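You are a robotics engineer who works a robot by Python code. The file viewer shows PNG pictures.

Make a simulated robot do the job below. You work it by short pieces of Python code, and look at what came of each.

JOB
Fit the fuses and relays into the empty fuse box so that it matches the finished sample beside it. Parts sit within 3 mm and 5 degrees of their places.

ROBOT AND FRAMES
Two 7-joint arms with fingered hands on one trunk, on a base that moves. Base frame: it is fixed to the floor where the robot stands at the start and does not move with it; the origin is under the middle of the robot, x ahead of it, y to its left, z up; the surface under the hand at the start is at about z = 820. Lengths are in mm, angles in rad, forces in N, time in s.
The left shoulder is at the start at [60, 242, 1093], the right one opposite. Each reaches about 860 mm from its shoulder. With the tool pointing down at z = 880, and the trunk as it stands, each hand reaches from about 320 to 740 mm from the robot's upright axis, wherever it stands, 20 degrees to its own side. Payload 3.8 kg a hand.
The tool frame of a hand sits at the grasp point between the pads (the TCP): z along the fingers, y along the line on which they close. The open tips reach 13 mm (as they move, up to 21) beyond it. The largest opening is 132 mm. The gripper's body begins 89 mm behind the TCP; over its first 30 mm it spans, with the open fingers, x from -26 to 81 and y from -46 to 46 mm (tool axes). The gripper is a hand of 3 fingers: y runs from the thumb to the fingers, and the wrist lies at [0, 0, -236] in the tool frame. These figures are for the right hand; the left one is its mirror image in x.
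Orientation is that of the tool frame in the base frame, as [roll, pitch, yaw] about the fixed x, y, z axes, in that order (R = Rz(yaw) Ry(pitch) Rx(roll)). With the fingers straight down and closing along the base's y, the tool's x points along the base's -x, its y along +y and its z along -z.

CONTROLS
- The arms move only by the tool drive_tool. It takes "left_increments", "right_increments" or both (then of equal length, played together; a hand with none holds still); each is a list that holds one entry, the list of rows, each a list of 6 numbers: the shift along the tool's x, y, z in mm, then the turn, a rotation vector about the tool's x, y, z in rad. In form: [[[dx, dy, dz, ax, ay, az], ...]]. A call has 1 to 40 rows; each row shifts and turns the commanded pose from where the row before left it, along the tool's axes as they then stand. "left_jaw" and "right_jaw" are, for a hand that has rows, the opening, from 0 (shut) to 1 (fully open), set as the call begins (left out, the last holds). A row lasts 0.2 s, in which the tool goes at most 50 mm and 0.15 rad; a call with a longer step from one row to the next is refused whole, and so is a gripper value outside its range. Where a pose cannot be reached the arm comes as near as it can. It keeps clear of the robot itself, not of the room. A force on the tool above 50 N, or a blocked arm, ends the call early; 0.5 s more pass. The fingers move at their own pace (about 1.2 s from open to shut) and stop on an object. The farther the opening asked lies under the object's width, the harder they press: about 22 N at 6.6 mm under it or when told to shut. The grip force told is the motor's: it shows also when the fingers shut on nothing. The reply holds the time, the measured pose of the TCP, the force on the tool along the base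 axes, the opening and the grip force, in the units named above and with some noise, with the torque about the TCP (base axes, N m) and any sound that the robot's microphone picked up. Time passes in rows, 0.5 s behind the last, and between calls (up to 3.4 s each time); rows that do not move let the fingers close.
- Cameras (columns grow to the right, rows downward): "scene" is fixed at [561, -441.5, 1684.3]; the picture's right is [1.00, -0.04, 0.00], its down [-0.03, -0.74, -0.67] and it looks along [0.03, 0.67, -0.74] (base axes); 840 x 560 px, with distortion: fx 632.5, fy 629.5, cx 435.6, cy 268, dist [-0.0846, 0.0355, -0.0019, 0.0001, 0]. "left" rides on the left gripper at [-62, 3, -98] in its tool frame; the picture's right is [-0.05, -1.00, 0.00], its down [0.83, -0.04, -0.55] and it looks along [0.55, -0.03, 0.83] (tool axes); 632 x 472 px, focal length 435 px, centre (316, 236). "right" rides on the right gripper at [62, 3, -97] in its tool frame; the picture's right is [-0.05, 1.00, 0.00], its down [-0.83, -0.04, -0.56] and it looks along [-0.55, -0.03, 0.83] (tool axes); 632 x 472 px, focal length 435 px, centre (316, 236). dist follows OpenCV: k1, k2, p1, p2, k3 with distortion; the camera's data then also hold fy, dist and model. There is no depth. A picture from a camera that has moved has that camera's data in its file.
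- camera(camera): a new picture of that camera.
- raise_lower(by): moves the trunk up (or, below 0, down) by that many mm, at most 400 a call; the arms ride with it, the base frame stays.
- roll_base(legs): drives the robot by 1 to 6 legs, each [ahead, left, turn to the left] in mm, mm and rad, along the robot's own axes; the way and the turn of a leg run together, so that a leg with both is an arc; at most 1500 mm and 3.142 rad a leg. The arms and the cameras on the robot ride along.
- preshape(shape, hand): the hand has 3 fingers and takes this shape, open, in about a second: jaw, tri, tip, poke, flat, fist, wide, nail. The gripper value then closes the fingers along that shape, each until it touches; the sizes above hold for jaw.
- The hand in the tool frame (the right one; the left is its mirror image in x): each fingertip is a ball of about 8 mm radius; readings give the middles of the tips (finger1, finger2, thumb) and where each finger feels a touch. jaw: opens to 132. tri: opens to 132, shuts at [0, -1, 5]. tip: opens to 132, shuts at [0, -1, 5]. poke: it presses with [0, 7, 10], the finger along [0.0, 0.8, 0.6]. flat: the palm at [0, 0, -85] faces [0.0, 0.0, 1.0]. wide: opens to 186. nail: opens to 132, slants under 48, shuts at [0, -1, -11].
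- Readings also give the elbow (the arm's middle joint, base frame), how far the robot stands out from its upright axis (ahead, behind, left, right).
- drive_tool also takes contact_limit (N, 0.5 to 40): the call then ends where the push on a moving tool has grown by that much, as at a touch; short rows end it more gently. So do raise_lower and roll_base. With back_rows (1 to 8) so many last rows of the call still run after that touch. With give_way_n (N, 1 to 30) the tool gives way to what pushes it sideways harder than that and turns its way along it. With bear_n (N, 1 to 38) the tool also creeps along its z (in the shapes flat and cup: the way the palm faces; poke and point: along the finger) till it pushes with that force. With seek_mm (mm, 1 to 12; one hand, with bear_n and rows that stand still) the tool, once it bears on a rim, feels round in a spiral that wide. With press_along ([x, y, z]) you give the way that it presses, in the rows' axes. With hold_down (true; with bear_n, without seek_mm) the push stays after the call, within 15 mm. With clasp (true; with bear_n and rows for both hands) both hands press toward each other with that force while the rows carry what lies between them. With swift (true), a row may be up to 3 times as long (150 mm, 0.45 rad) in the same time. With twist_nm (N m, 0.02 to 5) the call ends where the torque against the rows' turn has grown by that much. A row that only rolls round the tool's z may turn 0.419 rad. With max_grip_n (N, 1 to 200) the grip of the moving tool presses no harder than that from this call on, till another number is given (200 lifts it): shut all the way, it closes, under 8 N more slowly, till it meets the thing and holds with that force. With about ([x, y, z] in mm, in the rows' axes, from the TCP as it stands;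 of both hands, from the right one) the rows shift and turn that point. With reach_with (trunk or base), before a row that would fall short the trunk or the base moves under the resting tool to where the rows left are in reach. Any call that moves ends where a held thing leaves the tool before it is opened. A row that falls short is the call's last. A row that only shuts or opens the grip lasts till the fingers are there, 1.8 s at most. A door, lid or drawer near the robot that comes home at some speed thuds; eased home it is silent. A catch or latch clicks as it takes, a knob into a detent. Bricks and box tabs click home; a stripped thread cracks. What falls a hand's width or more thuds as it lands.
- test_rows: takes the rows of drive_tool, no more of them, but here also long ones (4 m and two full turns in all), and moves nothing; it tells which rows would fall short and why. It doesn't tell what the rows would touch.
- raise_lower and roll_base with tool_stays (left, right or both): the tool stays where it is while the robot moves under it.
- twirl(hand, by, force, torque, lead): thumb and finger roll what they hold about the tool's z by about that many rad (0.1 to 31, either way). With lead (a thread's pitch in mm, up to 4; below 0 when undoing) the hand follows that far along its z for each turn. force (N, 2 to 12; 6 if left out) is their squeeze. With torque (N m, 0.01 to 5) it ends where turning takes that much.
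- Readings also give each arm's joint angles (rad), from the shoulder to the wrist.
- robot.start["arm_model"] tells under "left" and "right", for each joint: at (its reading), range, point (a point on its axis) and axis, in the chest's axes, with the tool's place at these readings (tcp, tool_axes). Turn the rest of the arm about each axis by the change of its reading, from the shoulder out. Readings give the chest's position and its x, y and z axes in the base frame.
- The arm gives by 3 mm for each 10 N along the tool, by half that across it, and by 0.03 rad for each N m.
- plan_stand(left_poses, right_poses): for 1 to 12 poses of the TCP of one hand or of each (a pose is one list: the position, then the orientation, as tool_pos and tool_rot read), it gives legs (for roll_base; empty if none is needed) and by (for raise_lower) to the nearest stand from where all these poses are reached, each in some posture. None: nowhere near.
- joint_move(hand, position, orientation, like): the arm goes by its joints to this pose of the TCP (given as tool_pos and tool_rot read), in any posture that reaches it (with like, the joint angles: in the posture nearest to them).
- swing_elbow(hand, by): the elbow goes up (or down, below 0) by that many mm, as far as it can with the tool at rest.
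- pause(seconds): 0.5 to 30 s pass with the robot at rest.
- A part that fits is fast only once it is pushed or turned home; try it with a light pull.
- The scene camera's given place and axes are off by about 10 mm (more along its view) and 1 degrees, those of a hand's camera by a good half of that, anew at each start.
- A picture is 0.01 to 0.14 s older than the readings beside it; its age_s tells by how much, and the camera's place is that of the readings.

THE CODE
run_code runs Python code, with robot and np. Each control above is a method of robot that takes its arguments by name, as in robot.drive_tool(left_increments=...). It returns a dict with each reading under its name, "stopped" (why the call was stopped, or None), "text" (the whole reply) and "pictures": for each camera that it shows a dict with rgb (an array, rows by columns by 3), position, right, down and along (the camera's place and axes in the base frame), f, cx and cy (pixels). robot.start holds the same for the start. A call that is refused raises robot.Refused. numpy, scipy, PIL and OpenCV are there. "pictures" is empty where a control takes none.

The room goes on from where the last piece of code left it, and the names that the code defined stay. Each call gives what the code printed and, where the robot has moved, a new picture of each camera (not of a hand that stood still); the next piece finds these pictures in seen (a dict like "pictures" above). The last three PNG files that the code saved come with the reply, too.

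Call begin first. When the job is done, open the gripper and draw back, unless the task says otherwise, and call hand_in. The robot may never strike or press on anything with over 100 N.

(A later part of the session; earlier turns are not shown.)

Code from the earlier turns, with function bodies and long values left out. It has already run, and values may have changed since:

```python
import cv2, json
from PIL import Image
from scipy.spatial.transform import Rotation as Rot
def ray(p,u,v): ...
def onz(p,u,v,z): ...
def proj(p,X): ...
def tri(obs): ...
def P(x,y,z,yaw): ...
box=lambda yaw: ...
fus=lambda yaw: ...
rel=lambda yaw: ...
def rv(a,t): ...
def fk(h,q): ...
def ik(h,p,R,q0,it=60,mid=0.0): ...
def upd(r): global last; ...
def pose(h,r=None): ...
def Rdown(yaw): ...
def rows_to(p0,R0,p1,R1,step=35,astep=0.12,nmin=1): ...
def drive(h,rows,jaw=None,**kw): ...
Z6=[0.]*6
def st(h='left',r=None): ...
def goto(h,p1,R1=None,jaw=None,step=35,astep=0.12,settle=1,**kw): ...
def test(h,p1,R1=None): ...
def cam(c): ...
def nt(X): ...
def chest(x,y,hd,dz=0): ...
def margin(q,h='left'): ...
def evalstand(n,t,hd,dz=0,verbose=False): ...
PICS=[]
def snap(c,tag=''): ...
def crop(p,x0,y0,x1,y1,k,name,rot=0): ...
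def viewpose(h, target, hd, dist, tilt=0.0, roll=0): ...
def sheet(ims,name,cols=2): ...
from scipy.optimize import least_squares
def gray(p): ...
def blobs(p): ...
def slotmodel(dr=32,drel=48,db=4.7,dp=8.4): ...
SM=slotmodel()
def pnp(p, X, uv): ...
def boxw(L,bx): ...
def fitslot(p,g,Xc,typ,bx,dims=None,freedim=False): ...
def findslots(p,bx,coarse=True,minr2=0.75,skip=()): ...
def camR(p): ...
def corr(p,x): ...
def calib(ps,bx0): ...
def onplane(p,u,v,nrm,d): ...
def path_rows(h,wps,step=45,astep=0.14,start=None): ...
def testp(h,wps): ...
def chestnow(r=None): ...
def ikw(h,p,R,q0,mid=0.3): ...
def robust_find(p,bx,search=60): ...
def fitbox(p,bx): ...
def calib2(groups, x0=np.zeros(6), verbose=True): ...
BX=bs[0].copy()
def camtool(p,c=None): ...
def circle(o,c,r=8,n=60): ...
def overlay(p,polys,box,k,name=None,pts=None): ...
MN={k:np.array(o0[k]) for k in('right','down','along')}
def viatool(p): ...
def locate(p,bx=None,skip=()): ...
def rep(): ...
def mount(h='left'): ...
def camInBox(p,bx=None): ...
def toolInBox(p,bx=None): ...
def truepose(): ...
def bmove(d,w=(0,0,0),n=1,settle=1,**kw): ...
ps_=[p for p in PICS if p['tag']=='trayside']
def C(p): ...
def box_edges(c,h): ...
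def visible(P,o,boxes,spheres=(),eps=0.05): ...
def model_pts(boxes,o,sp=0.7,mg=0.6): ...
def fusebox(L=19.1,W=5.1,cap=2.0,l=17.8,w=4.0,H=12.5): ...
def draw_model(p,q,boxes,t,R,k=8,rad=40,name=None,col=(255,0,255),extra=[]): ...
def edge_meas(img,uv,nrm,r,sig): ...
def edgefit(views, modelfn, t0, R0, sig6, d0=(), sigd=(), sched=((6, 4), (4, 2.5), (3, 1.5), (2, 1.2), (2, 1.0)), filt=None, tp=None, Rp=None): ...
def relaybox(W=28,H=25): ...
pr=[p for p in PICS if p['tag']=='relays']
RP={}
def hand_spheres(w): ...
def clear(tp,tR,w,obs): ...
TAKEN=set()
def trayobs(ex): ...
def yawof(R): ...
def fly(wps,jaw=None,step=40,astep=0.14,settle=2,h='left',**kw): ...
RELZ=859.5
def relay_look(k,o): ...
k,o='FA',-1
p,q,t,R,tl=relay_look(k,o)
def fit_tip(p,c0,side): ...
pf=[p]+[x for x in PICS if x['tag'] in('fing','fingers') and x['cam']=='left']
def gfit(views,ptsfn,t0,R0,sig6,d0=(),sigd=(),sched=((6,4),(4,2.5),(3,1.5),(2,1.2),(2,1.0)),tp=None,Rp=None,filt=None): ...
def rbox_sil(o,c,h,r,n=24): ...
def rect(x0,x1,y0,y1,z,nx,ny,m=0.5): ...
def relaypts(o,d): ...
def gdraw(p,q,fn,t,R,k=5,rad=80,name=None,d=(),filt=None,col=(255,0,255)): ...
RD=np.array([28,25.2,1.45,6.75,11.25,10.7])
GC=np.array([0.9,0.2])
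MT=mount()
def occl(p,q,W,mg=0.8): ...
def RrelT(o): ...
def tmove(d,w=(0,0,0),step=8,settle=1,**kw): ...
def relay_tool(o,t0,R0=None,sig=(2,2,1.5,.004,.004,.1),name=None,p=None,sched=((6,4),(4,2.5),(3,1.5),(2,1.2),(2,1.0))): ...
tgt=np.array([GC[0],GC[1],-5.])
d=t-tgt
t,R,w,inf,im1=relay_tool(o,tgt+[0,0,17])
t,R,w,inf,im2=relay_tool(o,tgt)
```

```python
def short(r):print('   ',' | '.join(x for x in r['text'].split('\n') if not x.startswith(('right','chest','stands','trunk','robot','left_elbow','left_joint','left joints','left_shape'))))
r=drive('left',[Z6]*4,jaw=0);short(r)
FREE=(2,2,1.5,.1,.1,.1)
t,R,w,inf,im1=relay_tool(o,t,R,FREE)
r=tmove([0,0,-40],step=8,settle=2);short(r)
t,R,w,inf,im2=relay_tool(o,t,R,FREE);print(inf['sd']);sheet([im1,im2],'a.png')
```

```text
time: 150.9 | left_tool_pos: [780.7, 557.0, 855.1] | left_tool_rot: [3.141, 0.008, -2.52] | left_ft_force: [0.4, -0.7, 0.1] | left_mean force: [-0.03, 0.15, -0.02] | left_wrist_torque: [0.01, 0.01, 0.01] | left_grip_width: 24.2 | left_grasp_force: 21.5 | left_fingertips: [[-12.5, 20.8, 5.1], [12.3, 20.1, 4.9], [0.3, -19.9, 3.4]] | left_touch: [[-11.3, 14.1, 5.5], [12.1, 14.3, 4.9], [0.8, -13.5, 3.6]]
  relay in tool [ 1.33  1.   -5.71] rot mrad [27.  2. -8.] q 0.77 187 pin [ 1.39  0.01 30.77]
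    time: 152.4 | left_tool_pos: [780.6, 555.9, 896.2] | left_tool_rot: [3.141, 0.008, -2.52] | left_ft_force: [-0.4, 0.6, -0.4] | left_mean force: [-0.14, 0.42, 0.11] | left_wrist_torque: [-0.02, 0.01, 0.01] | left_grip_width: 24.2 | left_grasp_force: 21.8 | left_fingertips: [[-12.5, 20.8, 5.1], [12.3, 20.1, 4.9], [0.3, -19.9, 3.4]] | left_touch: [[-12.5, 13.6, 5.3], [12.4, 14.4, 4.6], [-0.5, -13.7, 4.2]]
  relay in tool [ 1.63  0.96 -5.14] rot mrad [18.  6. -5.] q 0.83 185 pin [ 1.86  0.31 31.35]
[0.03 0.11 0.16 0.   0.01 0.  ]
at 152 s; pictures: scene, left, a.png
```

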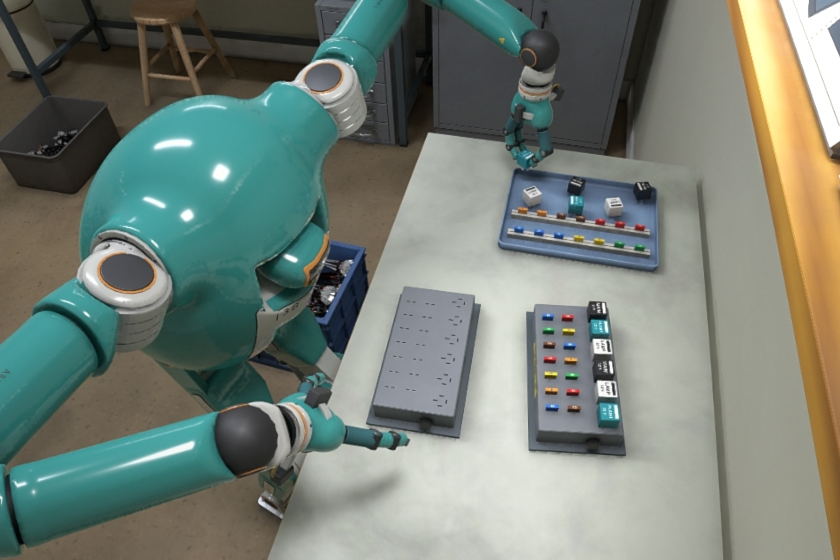

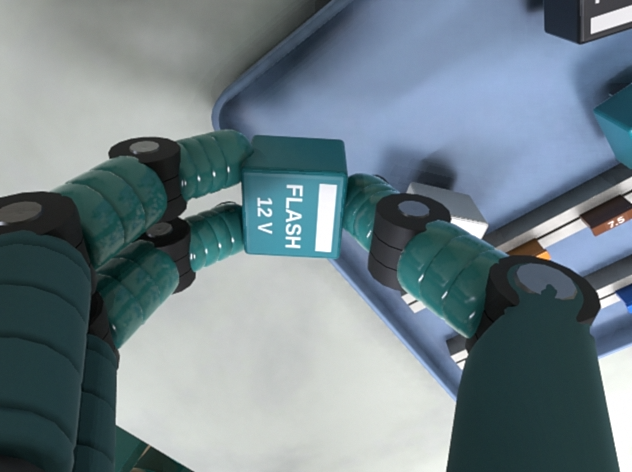

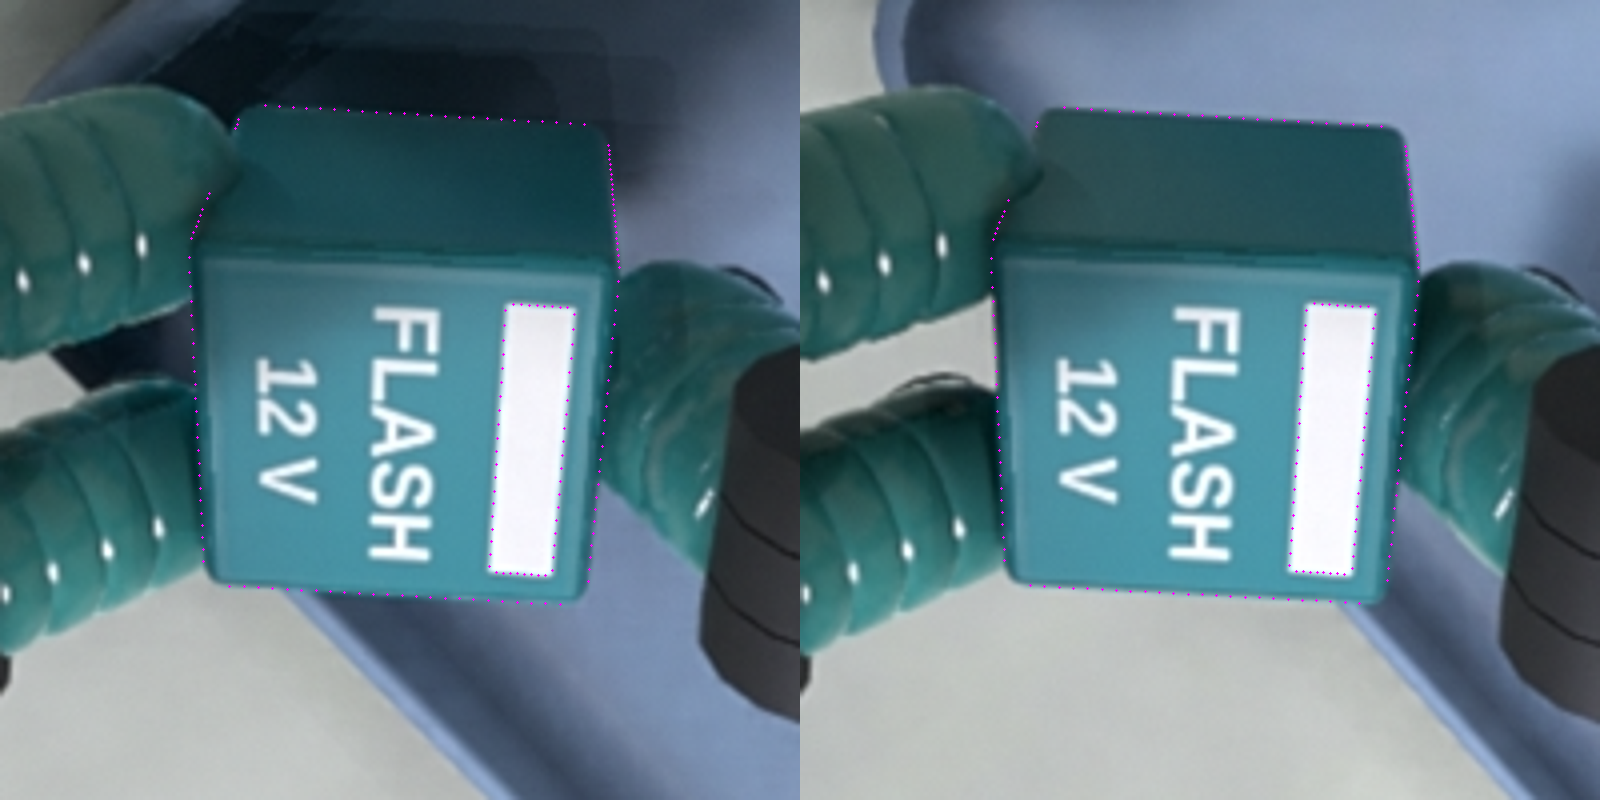

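```python
TAKEN.add('FA');HT,HR=t,R
def slot_vis(p,tb,Rb_,held):
    # slots hidden by fingers, held part or fitted parts
    W=(SM[:,:3]-tb)@Rb_;ok=occl(p,None,W,4.5)
    ht,hR,hb=held
    for off in([0,0,0],[4,0,0],[-4,0,0],[0,4,0],[0,-4,0]):
        if hb:ok&=visible((W+off-ht)@hR,hR.T@(MT['position']-ht),hb)
        if PLACED:ok&=visible(SM[:,:3]+off+[0,0,0.1],tb+Rb_@MT['position'],list(PLACED.values()))
    return ok
PLACED={}
def cam_from_tool(t,R):
    q=dict(MT);q['position']=t+R@MT['position']
    for k in('right','down','along'):q[k]=R@MT[k]
    return q
BZ=np.array([0,0,0,0.])
def tool_in_box(p,held,t0=None,verbose=True,coarse=True):
    # pose of the tool in box axes from the visible slots; orientation prior from the readings
    Rb=rv([0,0,1],BX[3]);q=C(p);R0=Rb.T@camR(q)@camR(MT).T
    tr=Rb.T@(q['position']-BX[:3])-R0@MT['position']
    t=tr.copy() if t0 is None else np.array(t0,float);R=R0;g=gray(p)
    ok=slot_vis(p,t,R,held)
    if coarse:
        B=blobs(p);uv=proj(cam_from_tool(t,R),SM[ok,:3]);D=(B[None]-uv[:,None]).reshape(-1,2);D=D[np.linalg.norm(D,axis=1)<13]
        if len(D)>1:
            sc=np.exp(-((D[None]-D[:,None])**2).sum(2)/8).sum(1);sh=D[sc.argmax()]
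            if sc.max()>1.7:
                cq=cam_from_tool(t,R);c=SM[ok,:3].mean(0);u=proj(cq,c)[0];t=t+(c-onz(cq,*(u+sh),0))
    for it in range(3):
        cq=cam_from_tool(t,R);idx=[];uvs=[]
        for i in np.where(ok)[0]:
            f=fitslot(cq,g,SM[i,:3],int(SM[i,3]),BZ)
            if f and f[1]>0.8 and np.abs(f[3]).max()<(1.2 if it<2 else 0.5) and f[2][1]>10:idx.append(i);uvs.append(f[0])
        if len(idx)<2:print('  too few slots',len(idx),ok.sum());return t,R,0
        uvs=np.array(uvs)
        def res(x):return np.r_[(proj(cam_from_tool(x[:3],Rot.from_rotvec(x[3:]).as_matrix()@R0),SM[idx,:3])-uvs).ravel()/0.15,x[3:]/[.003,.003,.004],(x[:3]-tr)/[3,3,1.0]]
        s=least_squares(res,np.r_[t,Rot.from_matrix(R@R0.T).as_rotvec()],loss='soft_l1',f_scale=2,x_scale=[1,1,1,.01,.01,.01]);t=s.x[:3];R=Rot.from_rotvec(s.x[3:]).as_matrix()@R0
    p['idx'],p['uv']=np.array(idx),uvs
    if verbose:print('  tool in box',t,'vs read',t-tr,'drot',(s.x[3:]*1000).round(1),'slots',len(idx),'/',ok.sum(),'rms',round(s.fun[:-6].std()*0.15,2))
    return t,R,len(idx)
RELB=[([0,0,-12.5],np.array([14,14,12.5]))]
slot=np.array([42,57,0.]);RG=Rdown(BX[3]+o*np.pi/2);ph=boxw(slot+[0,0,32+35],BX)[0]
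fly([(pose('left')[0]+[0,0,45],None),([700,330,945],Rdown(BX[3]+o*np.pi/2-0.3)),(ph+[0,0,10],RG),(ph,RG)]);st()
p=snap('left','ins');tb_,Rb_,n=tool_in_box(p,(HT,HR,RELB))
HT,HR,w,inf,im=relay_tool(o,HT,HR,FREE,p=p)
def part_in_box(tb_,Rb_,ht,hR,L,slot):
    P=tb_+Rb_@(ht+hR@[0,0,-L]);w=Rot.from_matrix(Rb_@hR).as_rotvec();print('  TIP err',P-slot,'rot mrad',(w*1000).round(0));return P,w
P,w=part_in_box(tb_,Rb_,HT,HR,36.5,slot)
```

```text
t 155.8 left [612.7, 169.2, 934.8] [3.141, -0.007, -1.774] F [1.0, 0.3, -0.5] w 23.7 g 22.4 q [2.185, 1.047, -1.504, 2.161, -1.307, 1.377, 1.854]  
  tool in box [42.47 58.52 68.33] vs read [-0.27  1.96 -0.56] drot [-0.5 -0.9  0.2] slots 26 / 28 rms 0.09
  relay in tool [ 1.69  0.73 -5.03] rot mrad [11.  6. -3.] q 0.84 181 pin [ 1.91  0.32 31.47]
  TIP err [ 0.18 -0.64 36.87] rot mrad [-14. -12.   6.]
at 156 s; pictures: scene, left
```

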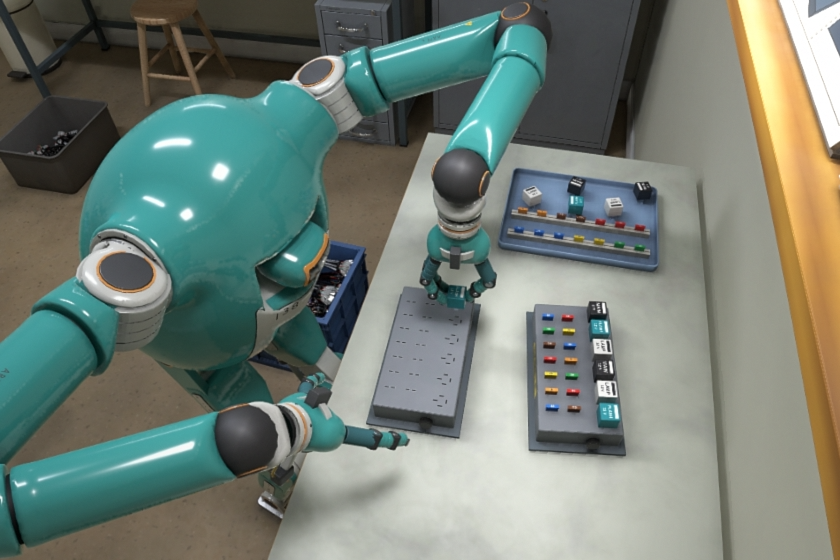

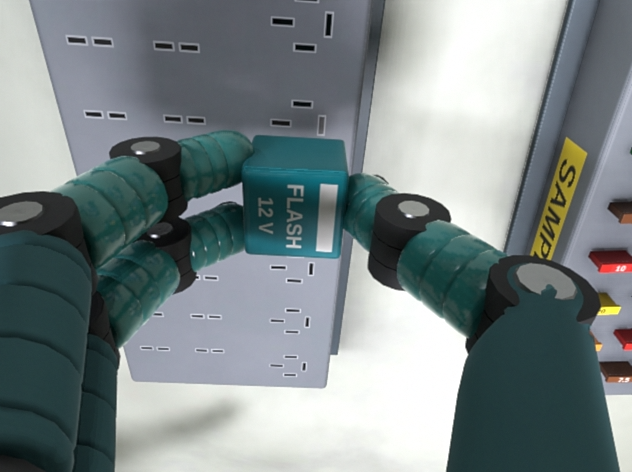

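```python
def servo(tb_,Rb_,ht,hR,L,goal,rot=True,**kw):
    Rn=hR.T if rot else Rb_
    tn=np.array(goal)-Rn@(ht+hR@[0,0,-L])
    r=tmove(Rb_.T@(tn-tb_),Rot.from_matrix(Rb_.T@Rn).as_rotvec(),**kw);return r,tn
def rlook(fit=True):
    global HT,HR,tb_,Rb_,p,im
    p=snap('left','ins');tb_,Rb_,n=tool_in_box(p,(HT,HR,RELB))
    if fit:HT,HR,w,inf,im=relay_tool(o,HT,HR,FREE,p=p)
    return part_in_box(tb_,Rb_,HT,HR,36.5,slot)
def right_view(center,name='b.png',k=6,rad=(90,60),skip=(),marks=None):
    pR=snap('right','side');q=C(pR);c=proj(q,boxw(np.array(center,float),BX))[0].round()
    im=overlay(pR,marks or [],(c[0]-rad[0],c[1]-rad[1],c[0]+rad[0],c[1]+rad[1]),k)[::-1,::-1]
    if name:Image.fromarray(im.copy()).save(name)
    return pR,im
r,_=servo(tb_,Rb_,HT,HR,36.5,slot+[0,0,12]);P,w=rlook()
r,_=servo(tb_,Rb_,HT,HR,36.5,slot+[0,0,4],rot=np.abs(w).max()>0.012,contact_limit=3);short(r);P,w=rlook()
right_view(slot+[0,0,15]);
```

```text
tool in box [43.97 58.36 43.12] vs read [ 0.59  1.19 -0.71] drot [-1.1 -0.6  1.1] slots 27 / 29 rms 0.09
  relay in tool [ 1.46  0.75 -5.39] rot mrad [27.  1. -7.] q 0.77 183 pin [ 1.51 -0.23 31.1 ]
  TIP err [ 1.86  0.11 12.01] rot mrad [  7. -16.   9.]
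    time: 157.9 | left_tool_pos: [613.2, 169.9, 902.0] | left_tool_rot: [3.117, 0.001, -1.792] | left_ft_force: [0.3, 0.1, 0.1] | left_wrist_torque: [-0.01, -0.03, 0.01] | left_grip_width: 23.7 | left_grasp_force: 22.3 | left_fingertips: [[-11.9, 19.7, 4.9], [12.1, 19.4, 4.6], [0.3, -19.9, 3.4]] | left_touch: [[-12.1, 14.0, 4.8], [11.9, 13.7, 5.2], [0.0, -14.1, 3.0]]
  tool in box [42.75 58.78 35.52] vs read [-0.17  0.81 -0.36] drot [-2.4 -1.5 -0.1] slots 28 / 29 rms 0.09
  relay in tool [ 1.37  0.75 -5.51] rot mrad [29.  2. -6.] q 0.84 183 pin [ 1.44 -0.32 30.97]
  TIP err [0.29 0.26 4.56] rot mrad [-5. -5. -7.]
at 158 s; pictures: scene, left, b.png
```

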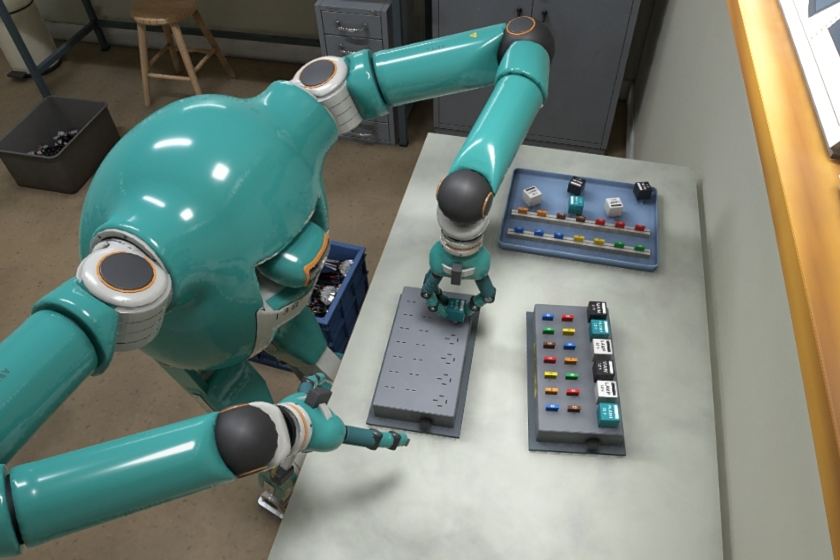

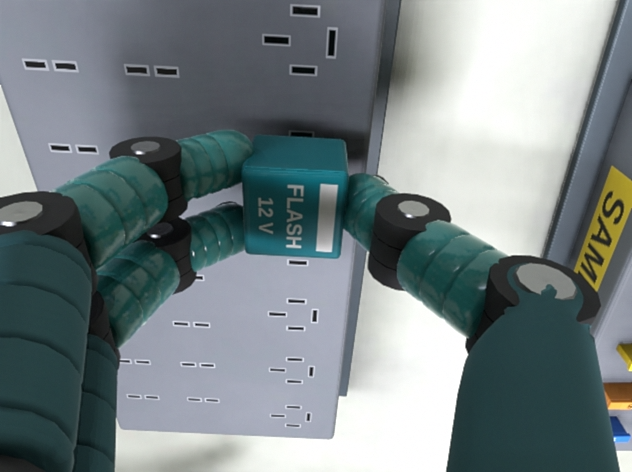

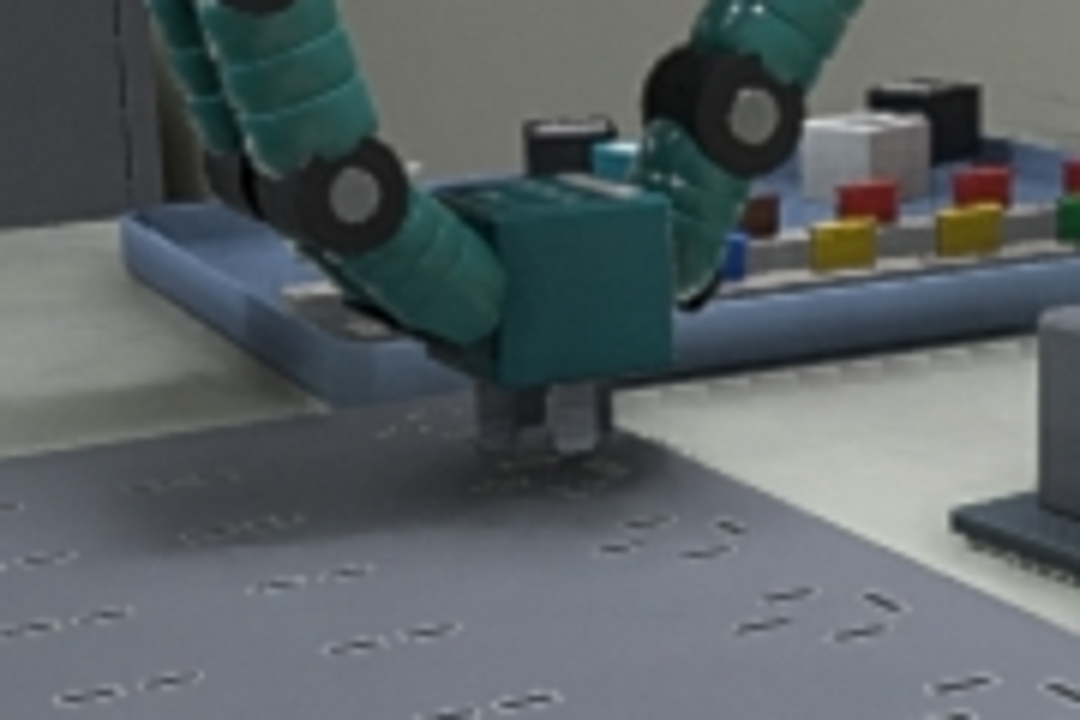

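```python
def down(d,step=1.5,lat=(0,0),settle=2,**kw):
    R=pose('left')[1];v=rv([0,0,1],BX[3])@np.array([lat[0],lat[1],-d]);n=max(1,int(np.ceil(abs(d)/step)))
    return drive('left',[[*map(float,R.T@v/n),0,0,0]]*n+[Z6]*settle,**kw)
def fs(r):print('   t',r['time'],'pos',r['left_tool_pos'],'F',r.get('left_mean force',r['left_ft_force']),'T',r['left_wrist_torque'],'w',r['left_grip_width'],'g',r['left_grasp_force'],r['stopped'] or '',[x for x in r['text'].split('\n') if not x.startswith(('time','left_','right','chest','stands','trunk','robot','left joints'))])
r=down(8,contact_limit=4);fs(r);P,w=rlook();right_view(slot+[0,0,15]);
```

```text
t 159.7 pos [614.6, 170.6, 894.9] F [0.76, 0.2, 0.94] T [-0.02, -0.01, 0.01] w 23.7 g 21.7  []
  tool in box [42.66 58.57 28.04] vs read [-0.91  0.84 -1.05] drot [-0.8 -0.5  0.3] slots 29 / 30 rms 0.09
  relay in tool [ 1.29  0.76 -5.68] rot mrad [33.  8. -4.] q 0.84 183 pin [ 1.58 -0.44 30.79]
  TIP err [ 0.34 -0.1  -2.75] rot mrad [-11.  -9.  -9.]
at 160 s; pictures: scene, left, b.png
```

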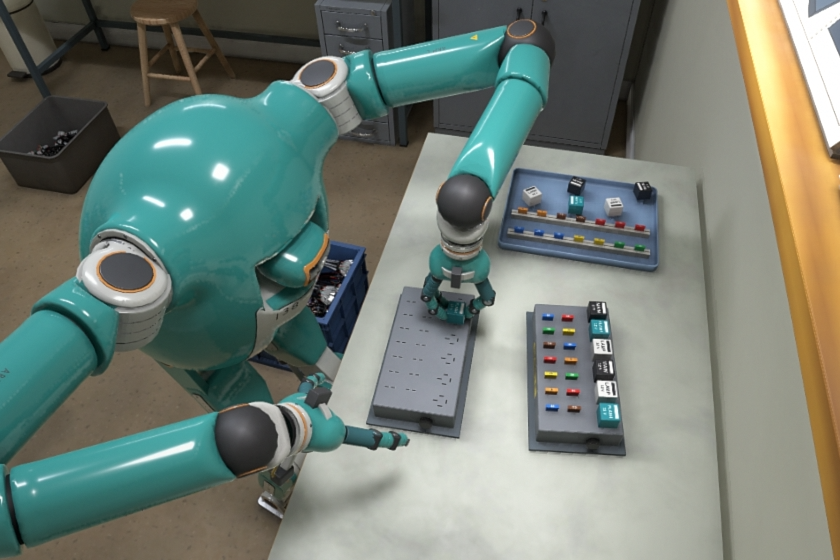

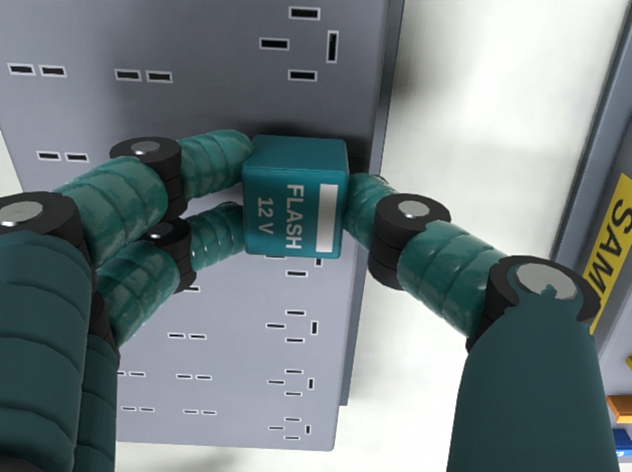

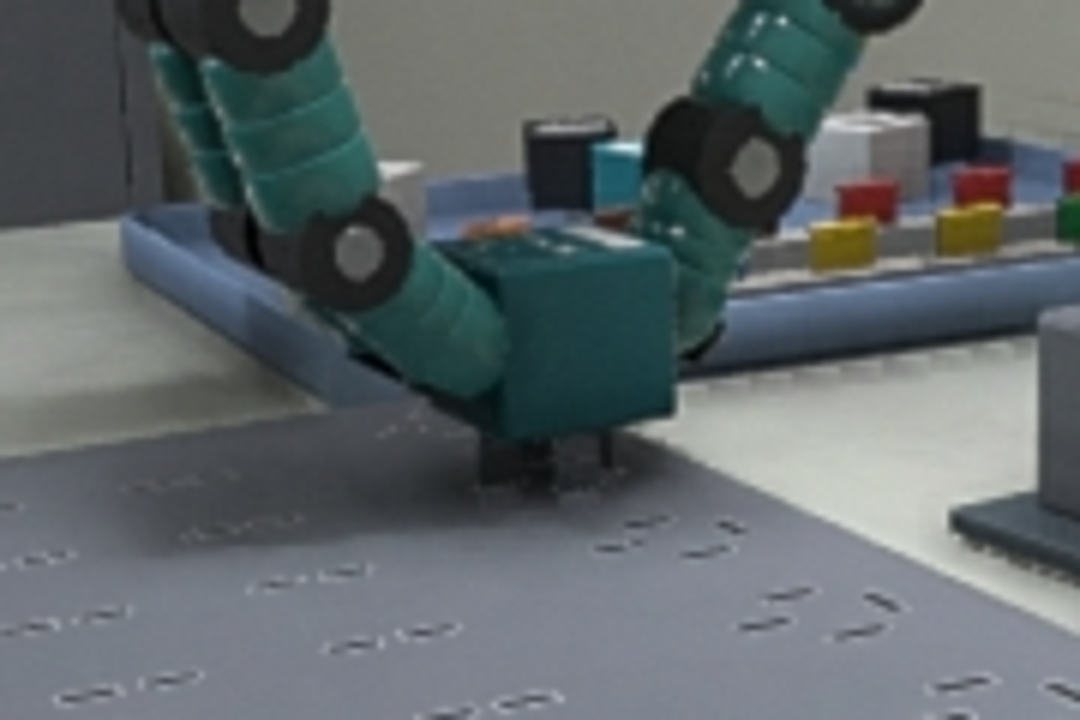

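```python
for i in range(5):
    r=down(2.5,contact_limit=15);fs(r);P,w=rlook()
    if r['stopped'] or P[2]<-11.2 or r['left_mean force'][2]>22:break
right_view(slot+[0,0,15]);
```

```text
t 160.7 pos [613.0, 170.1, 893.4] F [0.33, -0.47, 3.89] T [-0.02, -0.02, 0.01] w 23.8 g 21.5  []
  tool in box [42.63 58.77 26.53] vs read [-0.26  1.25 -0.89] drot [-2.2 -0.8 -0.5] slots 28 / 30 rms 0.09
  relay in tool [ 1.21  0.83 -5.96] rot mrad [35. 15. -4.] q 0.84 183 pin [ 1.74 -0.46 30.52]
  TIP err [ 0.33 -0.09 -3.98] rot mrad [-19. -11.  -9.]
   t 161.7 pos [612.6, 170.0, 892.8] F [0.28, 0.11, 5.43] T [0.0, -0.04, 0.01] w 23.8 g 22.2  []
  tool in box [42.64 58.58 25.57] vs read [ 0.13  1.3  -0.65] drot [-1.9 -0.8 -1.4] slots 28 / 30 rms 0.09
  relay in tool [ 1.3   0.87 -5.92] rot mrad [37.  9. -4.] q 0.84 183 pin [ 1.62 -0.48 30.55]
  TIP err [ 0.37 -0.16 -4.98] rot mrad [-13. -13.  -8.]
   t 162.7 pos [613.4, 170.1, 890.1] F [0.65, 0.59, 8.89] T [-0.01, -0.03, -0.01] w 23.7 g 21.9  []
  tool in box [42.67 58.21 23.88] vs read [ 0.24  0.6  -0.01] drot [-0.4 -1.5  1. ] slots 27 / 30 rms 0.09
  relay in tool [ 1.28  0.64 -6.31] rot mrad [27. -2. -2.] q 0.84 184 pin [ 1.19 -0.33 30.17]
  TIP err [ 0.3  -0.11 -6.29] rot mrad [ -2.  -4. -10.]
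   t 163.8 pos [612.6, 169.4, 890.7] F [0.65, 0.83, 11.14] T [0.0, 0.01, -0.04] w 23.8 g 22.3  []
  tool in box [42.65 58.47 23.04] vs read [ 0.72  1.2  -1.44] drot [-2.6 -1.8  0. ] slots 27 / 30 rms 0.09
  relay in tool [ 1.3   0.54 -6.37] rot mrad [24.  5. -3.] q 0.84 184 pin [ 1.46 -0.33 30.12]
  TIP err [ 0.31 -0.16 -7.08] rot mrad [-10.  -2. -10.]
   t 164.7 pos [614.1, 169.7, 889.1] F [0.53, -0.4, 15.13] T [0.0, -0.04, 0.03] w 23.7 g 22.0  []
  tool in box [42.76 58.49 22.05] vs read [-0.52  1.19 -1.45] drot [-1.4 -1.2  0.4] slots 27 / 30 rms 0.1
  relay in tool [ 1.23  0.52 -6.64] rot mrad [24.  9. -2.] q 0.86 184 pin [ 1.56 -0.36 29.85]
  TIP err [ 0.3  -0.19 -7.79] rot mrad [-13.   3. -10.]
at 165 s; pictures: scene, left, b.png
```

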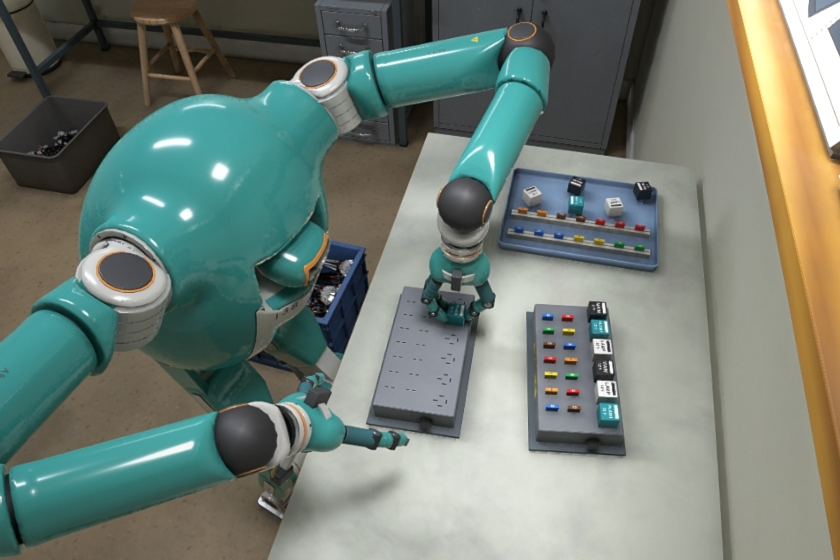

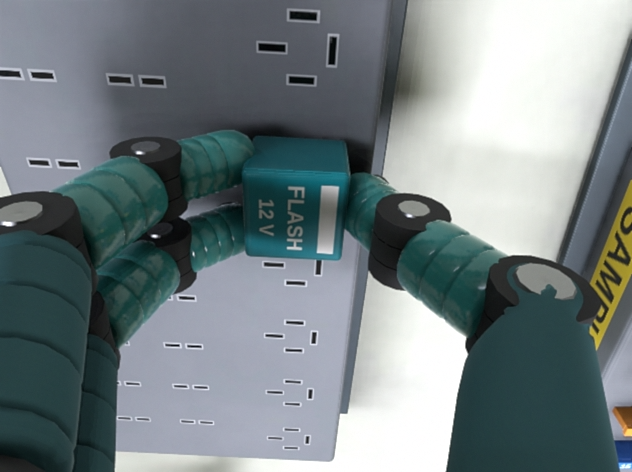

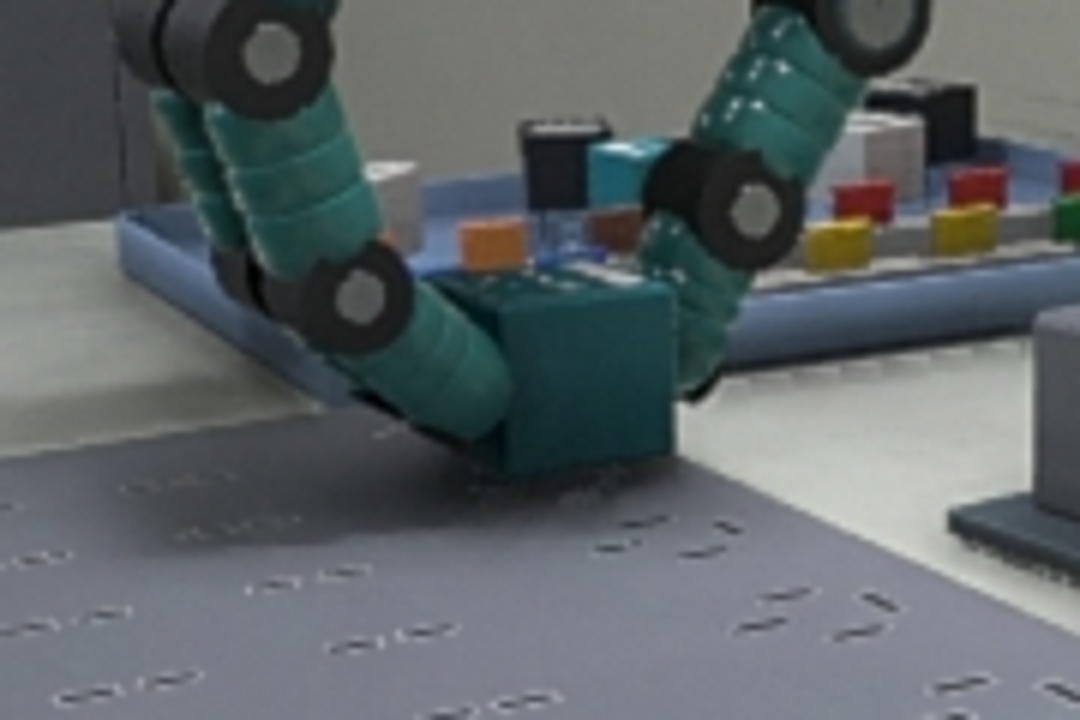

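```python
for i in range(6):
    r=down(2.5,contact_limit=15);fs(r);P,w=rlook()
    if r['stopped'] or P[2]<-11.4 or r['left_mean force'][2]>30:break
right_view(slot+[0,0,15]);
```

```text
t 165.7 pos [612.6, 169.3, 885.3] F [1.39, 0.11, 12.07] T [0.0, -0.04, 0.0] w 23.7 g 22.3  ['heard: snap']
  tool in box [42.6  58.44 18.3 ] vs read [ 0.14  1.55 -1.29] drot [-1.2 -0.5  2. ] slots 27 / 30 rms 0.1
  relay in tool [ 1.27  0.54 -6.47] rot mrad [29.  7. -4.] q 0.85 184 pin [ 1.54 -0.5  30.01]
  TIP err [  0.3   -0.21 -11.71] rot mrad [-11.  -2.  -9.]
at 166 s; pictures: scene, left, b.png
```

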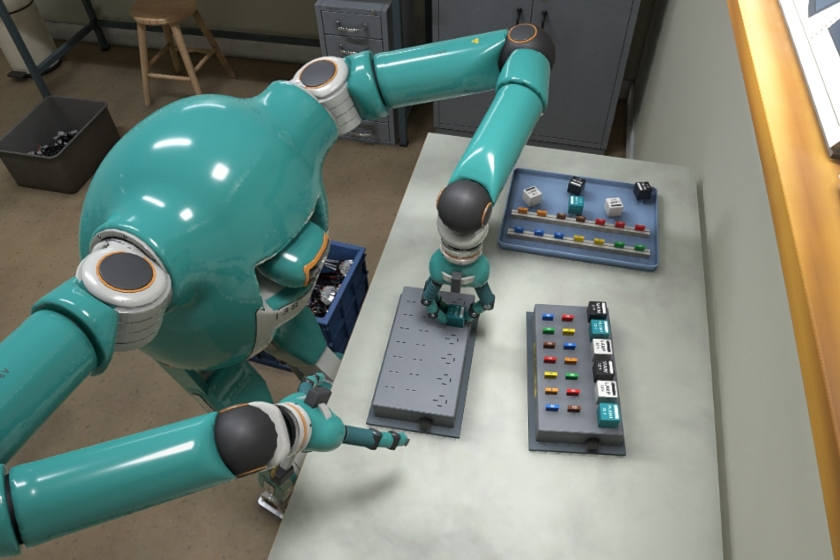

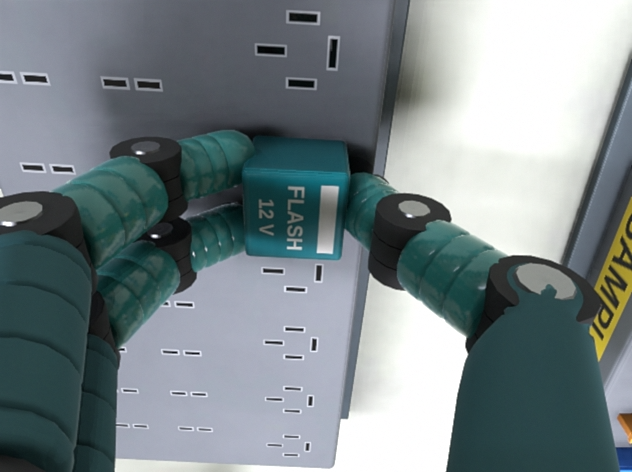

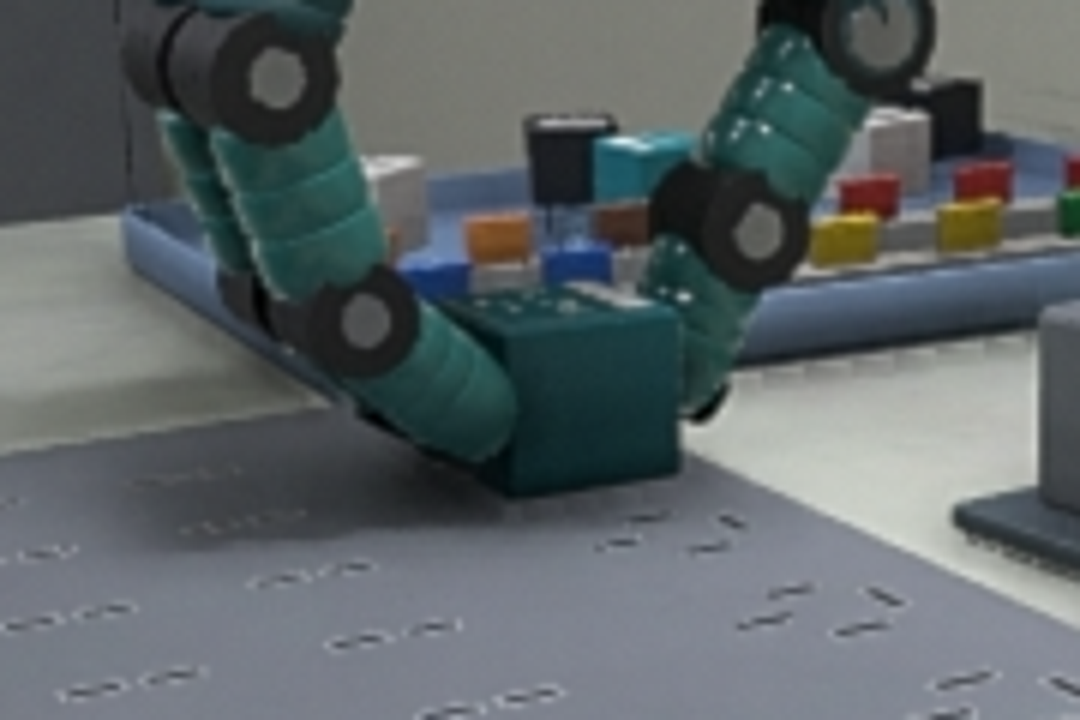

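```python
r=down(-4,step=2);fs(r)
r=drive('left',[Z6]*2,jaw=40/132);fs(r)
r=down(-45,step=9);fs(r)
PLACED['R57']=(slot+[0,0,12.5],np.array([14,14,12.5]))
def check_relay(slot,name=None):
    p=snap('left','chk');tb_,Rb_,n=tool_in_box(p,(None,None,None));cq=cam_from_tool(tb_,Rb_)
    t,R,d,inf=gfit([(p,cq)],relaypts,slot+[0,0,25],np.eye(3),[2,2,2,.05,.05,.1],filt=lambda p,q,W:occl(p,q,(W-tb_)@Rb_))
    print('  seated relay top err',t-slot-[0,0,25],'rot',(Rot.from_matrix(R).as_rotvec()*1000).round(0),round(inf['q'],2))
check_relay(slot)
```

```text
t 166.6 pos [612.6, 169.3, 885.7] F [-0.16, -0.16, 4.84] T [0.0, -0.03, 0.0] w 23.3 g 21.8  []
   t 168.4 pos [612.6, 169.3, 885.8] F [0.03, -0.01, 0.3] T [-0.04, 0.02, 0.0] w 39.9 g 0.1  []
   t 169.9 pos [611.9, 171.2, 929.1] F [0.19, 0.2, 0.49] T [0.0, -0.02, 0.0] w 39.9 g 0.0  []
  tool in box [41.71 59.41 62.27] vs read [ 0.39  0.9  -1.01] drot [-3.3 -0.9  0. ] slots 32 / 33 rms 0.09
  seated relay top err [ 0.28 -0.15 -0.96] rot [-10.  -3.  -3.] 0.86
at 170 s; pictures: scene, left
```

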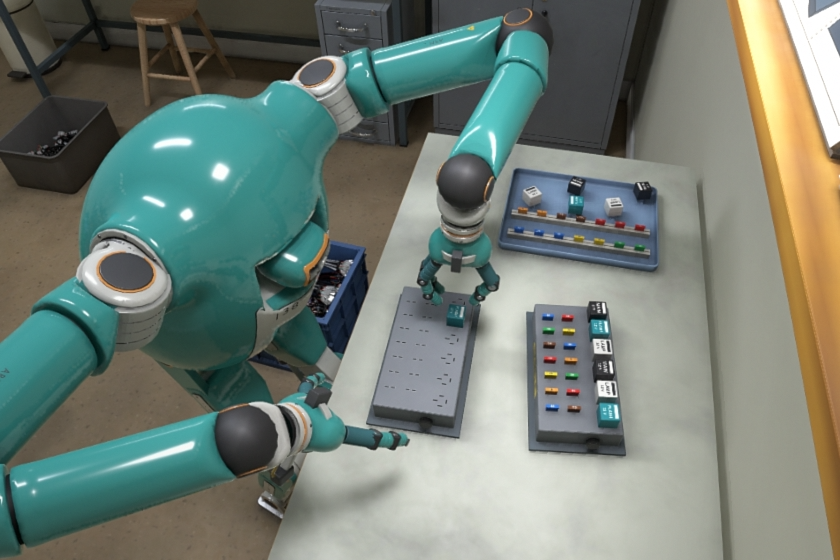

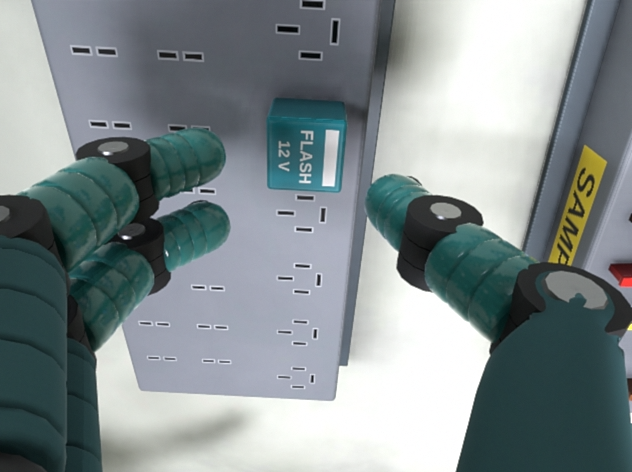

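```python
def yawpath(y1,y0=None):
    # continuous heading, kept on the branch that the wrist allows (about 0 .. 2pi around pi)
    f=lambda y:(y-0.15)%(2*np.pi)+0.15
    return f(yawof(pose('left')[1])) if y0 is None else y0,f(y1)
def travel(p1,yaw1,zs=945,jaw=None,via=(720,320)):
    p0,R0=pose('left');y0,y1=yawpath(yaw1);p1=np.array(p1,float);wps=[]
    if p0[2]<zs-3:wps.append((np.r_[p0[:2],zs],None))
    pts=[np.r_[p0[:2],zs]]
    if via is not None and (p0[1]>300)!=(p1[1]>300):pts.append(np.r_[via,zs])
    pts.append(np.r_[p1[:2],zs]);L=np.r_[0,np.cumsum([np.linalg.norm(b-a) for a,b in zip(pts,pts[1:])])]+1e-9
    fr=sorted(set(list(L[1:]/L[-1])+([0.5] if abs(y1-y0)>2.5 else [])))
    for f in fr:wps.append((np.array([np.interp(f*L[-1],L,[q[i] for q in pts]) for i in range(3)]),Rdown(y0+f*(y1-y0))))
    wps.append((p1,Rdown(y1)))
    return fly(wps,jaw=jaw,step=45)
def pick_relay(k,o_,opening=40):
    global o,HT,HR
    o=o_;t,a=RP[k];yaw=a+o*np.pi/2
    print(k,'clear',clear(np.r_[t[:2],RELZ-5],Rdown(yaw),opening,trayobs(k)))
    travel([t[0],t[1],895],yaw,jaw=opening/132)
    p=snap('left','rl');q=C(p);t0=p['tR'].T@(np.r_[t[:2],RELZ]-q['position'])+MT['position']
    t,R,w,inf,im0=relay_tool(o,t0,p['tR'].T@rv([0,0,1],a),p=p)
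    assert inf['q']>0.6 and np.abs(w).max()<0.08
    tgt=np.array([GC[0],GC[1],-5.])
    tmove(t-tgt-[0,0,15],w)
    t,R,w,inf,im1=relay_tool(o,tgt+[0,0,15]);assert inf['q']>0.6 and np.abs(t-tgt)[:2].max()<2.5
    r=tmove(t-tgt,w if np.abs(w).max()>0.009 else (0,0,0),step=5,contact_limit=3);assert not r['stopped'],r['stopped']
    for i in range(4):
        t,R,w,inf,im2=relay_tool(o,tgt);e=t-tgt
        if abs(e[0])<0.8 and abs(e[1])<1.0 and abs(e[2])<1.2:break
        assert np.abs(e).max()<3
        tmove(e*0.8)
    r=drive('left',[Z6]*4,jaw=0);fs(r);assert 21<r['left_grip_width']<28
    r=tmove([0,0,-40],step=8,settle=2);fs(r)
    HT,HR,w,inf,im3=relay_tool(o,t,R,FREE);TAKEN.add(k);sheet([im0,im1,im2,im3],'a.png')
    assert inf['q']>0.55 and np.abs(w).max()<0.09
def heard(r):return [x for x in r['text'].split('\n') if x.startswith('heard')]
def approach_relay(b):
    global slot
    slot=np.array([42,b,0.]);travel(boxw(slot+[0,0,32+36],BX)[0],BX[3]+o*np.pi/2)
    P,w=rlook();assert np.abs(P-slot)[:2].max()<5 and len(p['idx'])>=6
    servo(tb_,Rb_,HT,HR,36.5,slot+[0,0,12]);P,w=rlook();assert np.abs(P-slot)[:2].max()<3
    servo(tb_,Rb_,HT,HR,36.5,slot+[0,0,3],rot=np.abs(w).max()>0.014,contact_limit=3)
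    for i in range(6):
        P,w=rlook();e=P-slot
        if np.linalg.norm(e[:2])<0.6 and abs(w[2])<0.02:break
        g=slot+[0,0,3];g[:2]+=0.25*e[:2]
        servo(tb_,Rb_,HT,HR,36.5,g,rot=np.abs(w).max()>0.016,contact_limit=3)
    return P
def insert_relay(P):
    r=down(P[2]+3.5,contact_limit=4);fs(r);P,w=rlook()
    assert P[2]<-1.8 and not r['stopped'],'not entered'
    snapd=False
    for i in range(12):
        r=down(8 if i==0 else 2.5,contact_limit=20);fs(r);snapd=snapd or bool(heard(r))
        if snapd or r['stopped'] or r['left_mean force'][2]>28:break
    P,w=rlook();assert snapd and P[2]<-11
    r=down(-max(1,r['left_mean force'][2]*0.45),step=2);fs(r)
    r=drive('left',[Z6]*2,jaw=40/132);r=down(-45,step=9);fs(r)
    PLACED['R%d'%slot[1]]=(slot+[0,0,12.5],np.array([14,14,12.5]));check_relay(slot)
pick_relay('LA',1)
```

```text
LA clear [(7.9, 'o2'), (10.8, 'rail2'), (20.3, 'o1')]
  relay in tool [ 0.24 -0.91 31.86] rot mrad [-3. -4.  5.] q 0.85 200 pin [ 0.1  -0.79 68.36]
  relay in tool [1.08 0.46 9.96] rot mrad [-0. -5.  7.] q 0.81 200 pin [ 0.89  0.47 46.46]
  relay in tool [ 0.69 -0.14 -3.43] rot mrad [-1. -5.  9.] q 0.82 200 pin [ 0.51 -0.09 33.07]
  relay in tool [ 1.15  0.41 -4.85] rot mrad [-1. -5.  7.] q 0.79 200 pin [ 0.96  0.44 31.65]
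   t 177.6 pos [785.4, 487.9, 854.6] F [0.09, -0.08, -0.11] T [0.0, 0.01, 0.01] w 24.7 g 22.2  []
   t 179.1 pos [785.8, 488.7, 895.5] F [-0.06, -0.35, -0.4] T [-0.03, 0.01, -0.02] w 24.7 g 22.3  []
  relay in tool [ 1.37  0.82 -5.19] rot mrad [18. -8.  7.] q 0.85 182 pin [ 1.07  0.18 31.3 ]
at 179 s; pictures: scene, left, a.png
```

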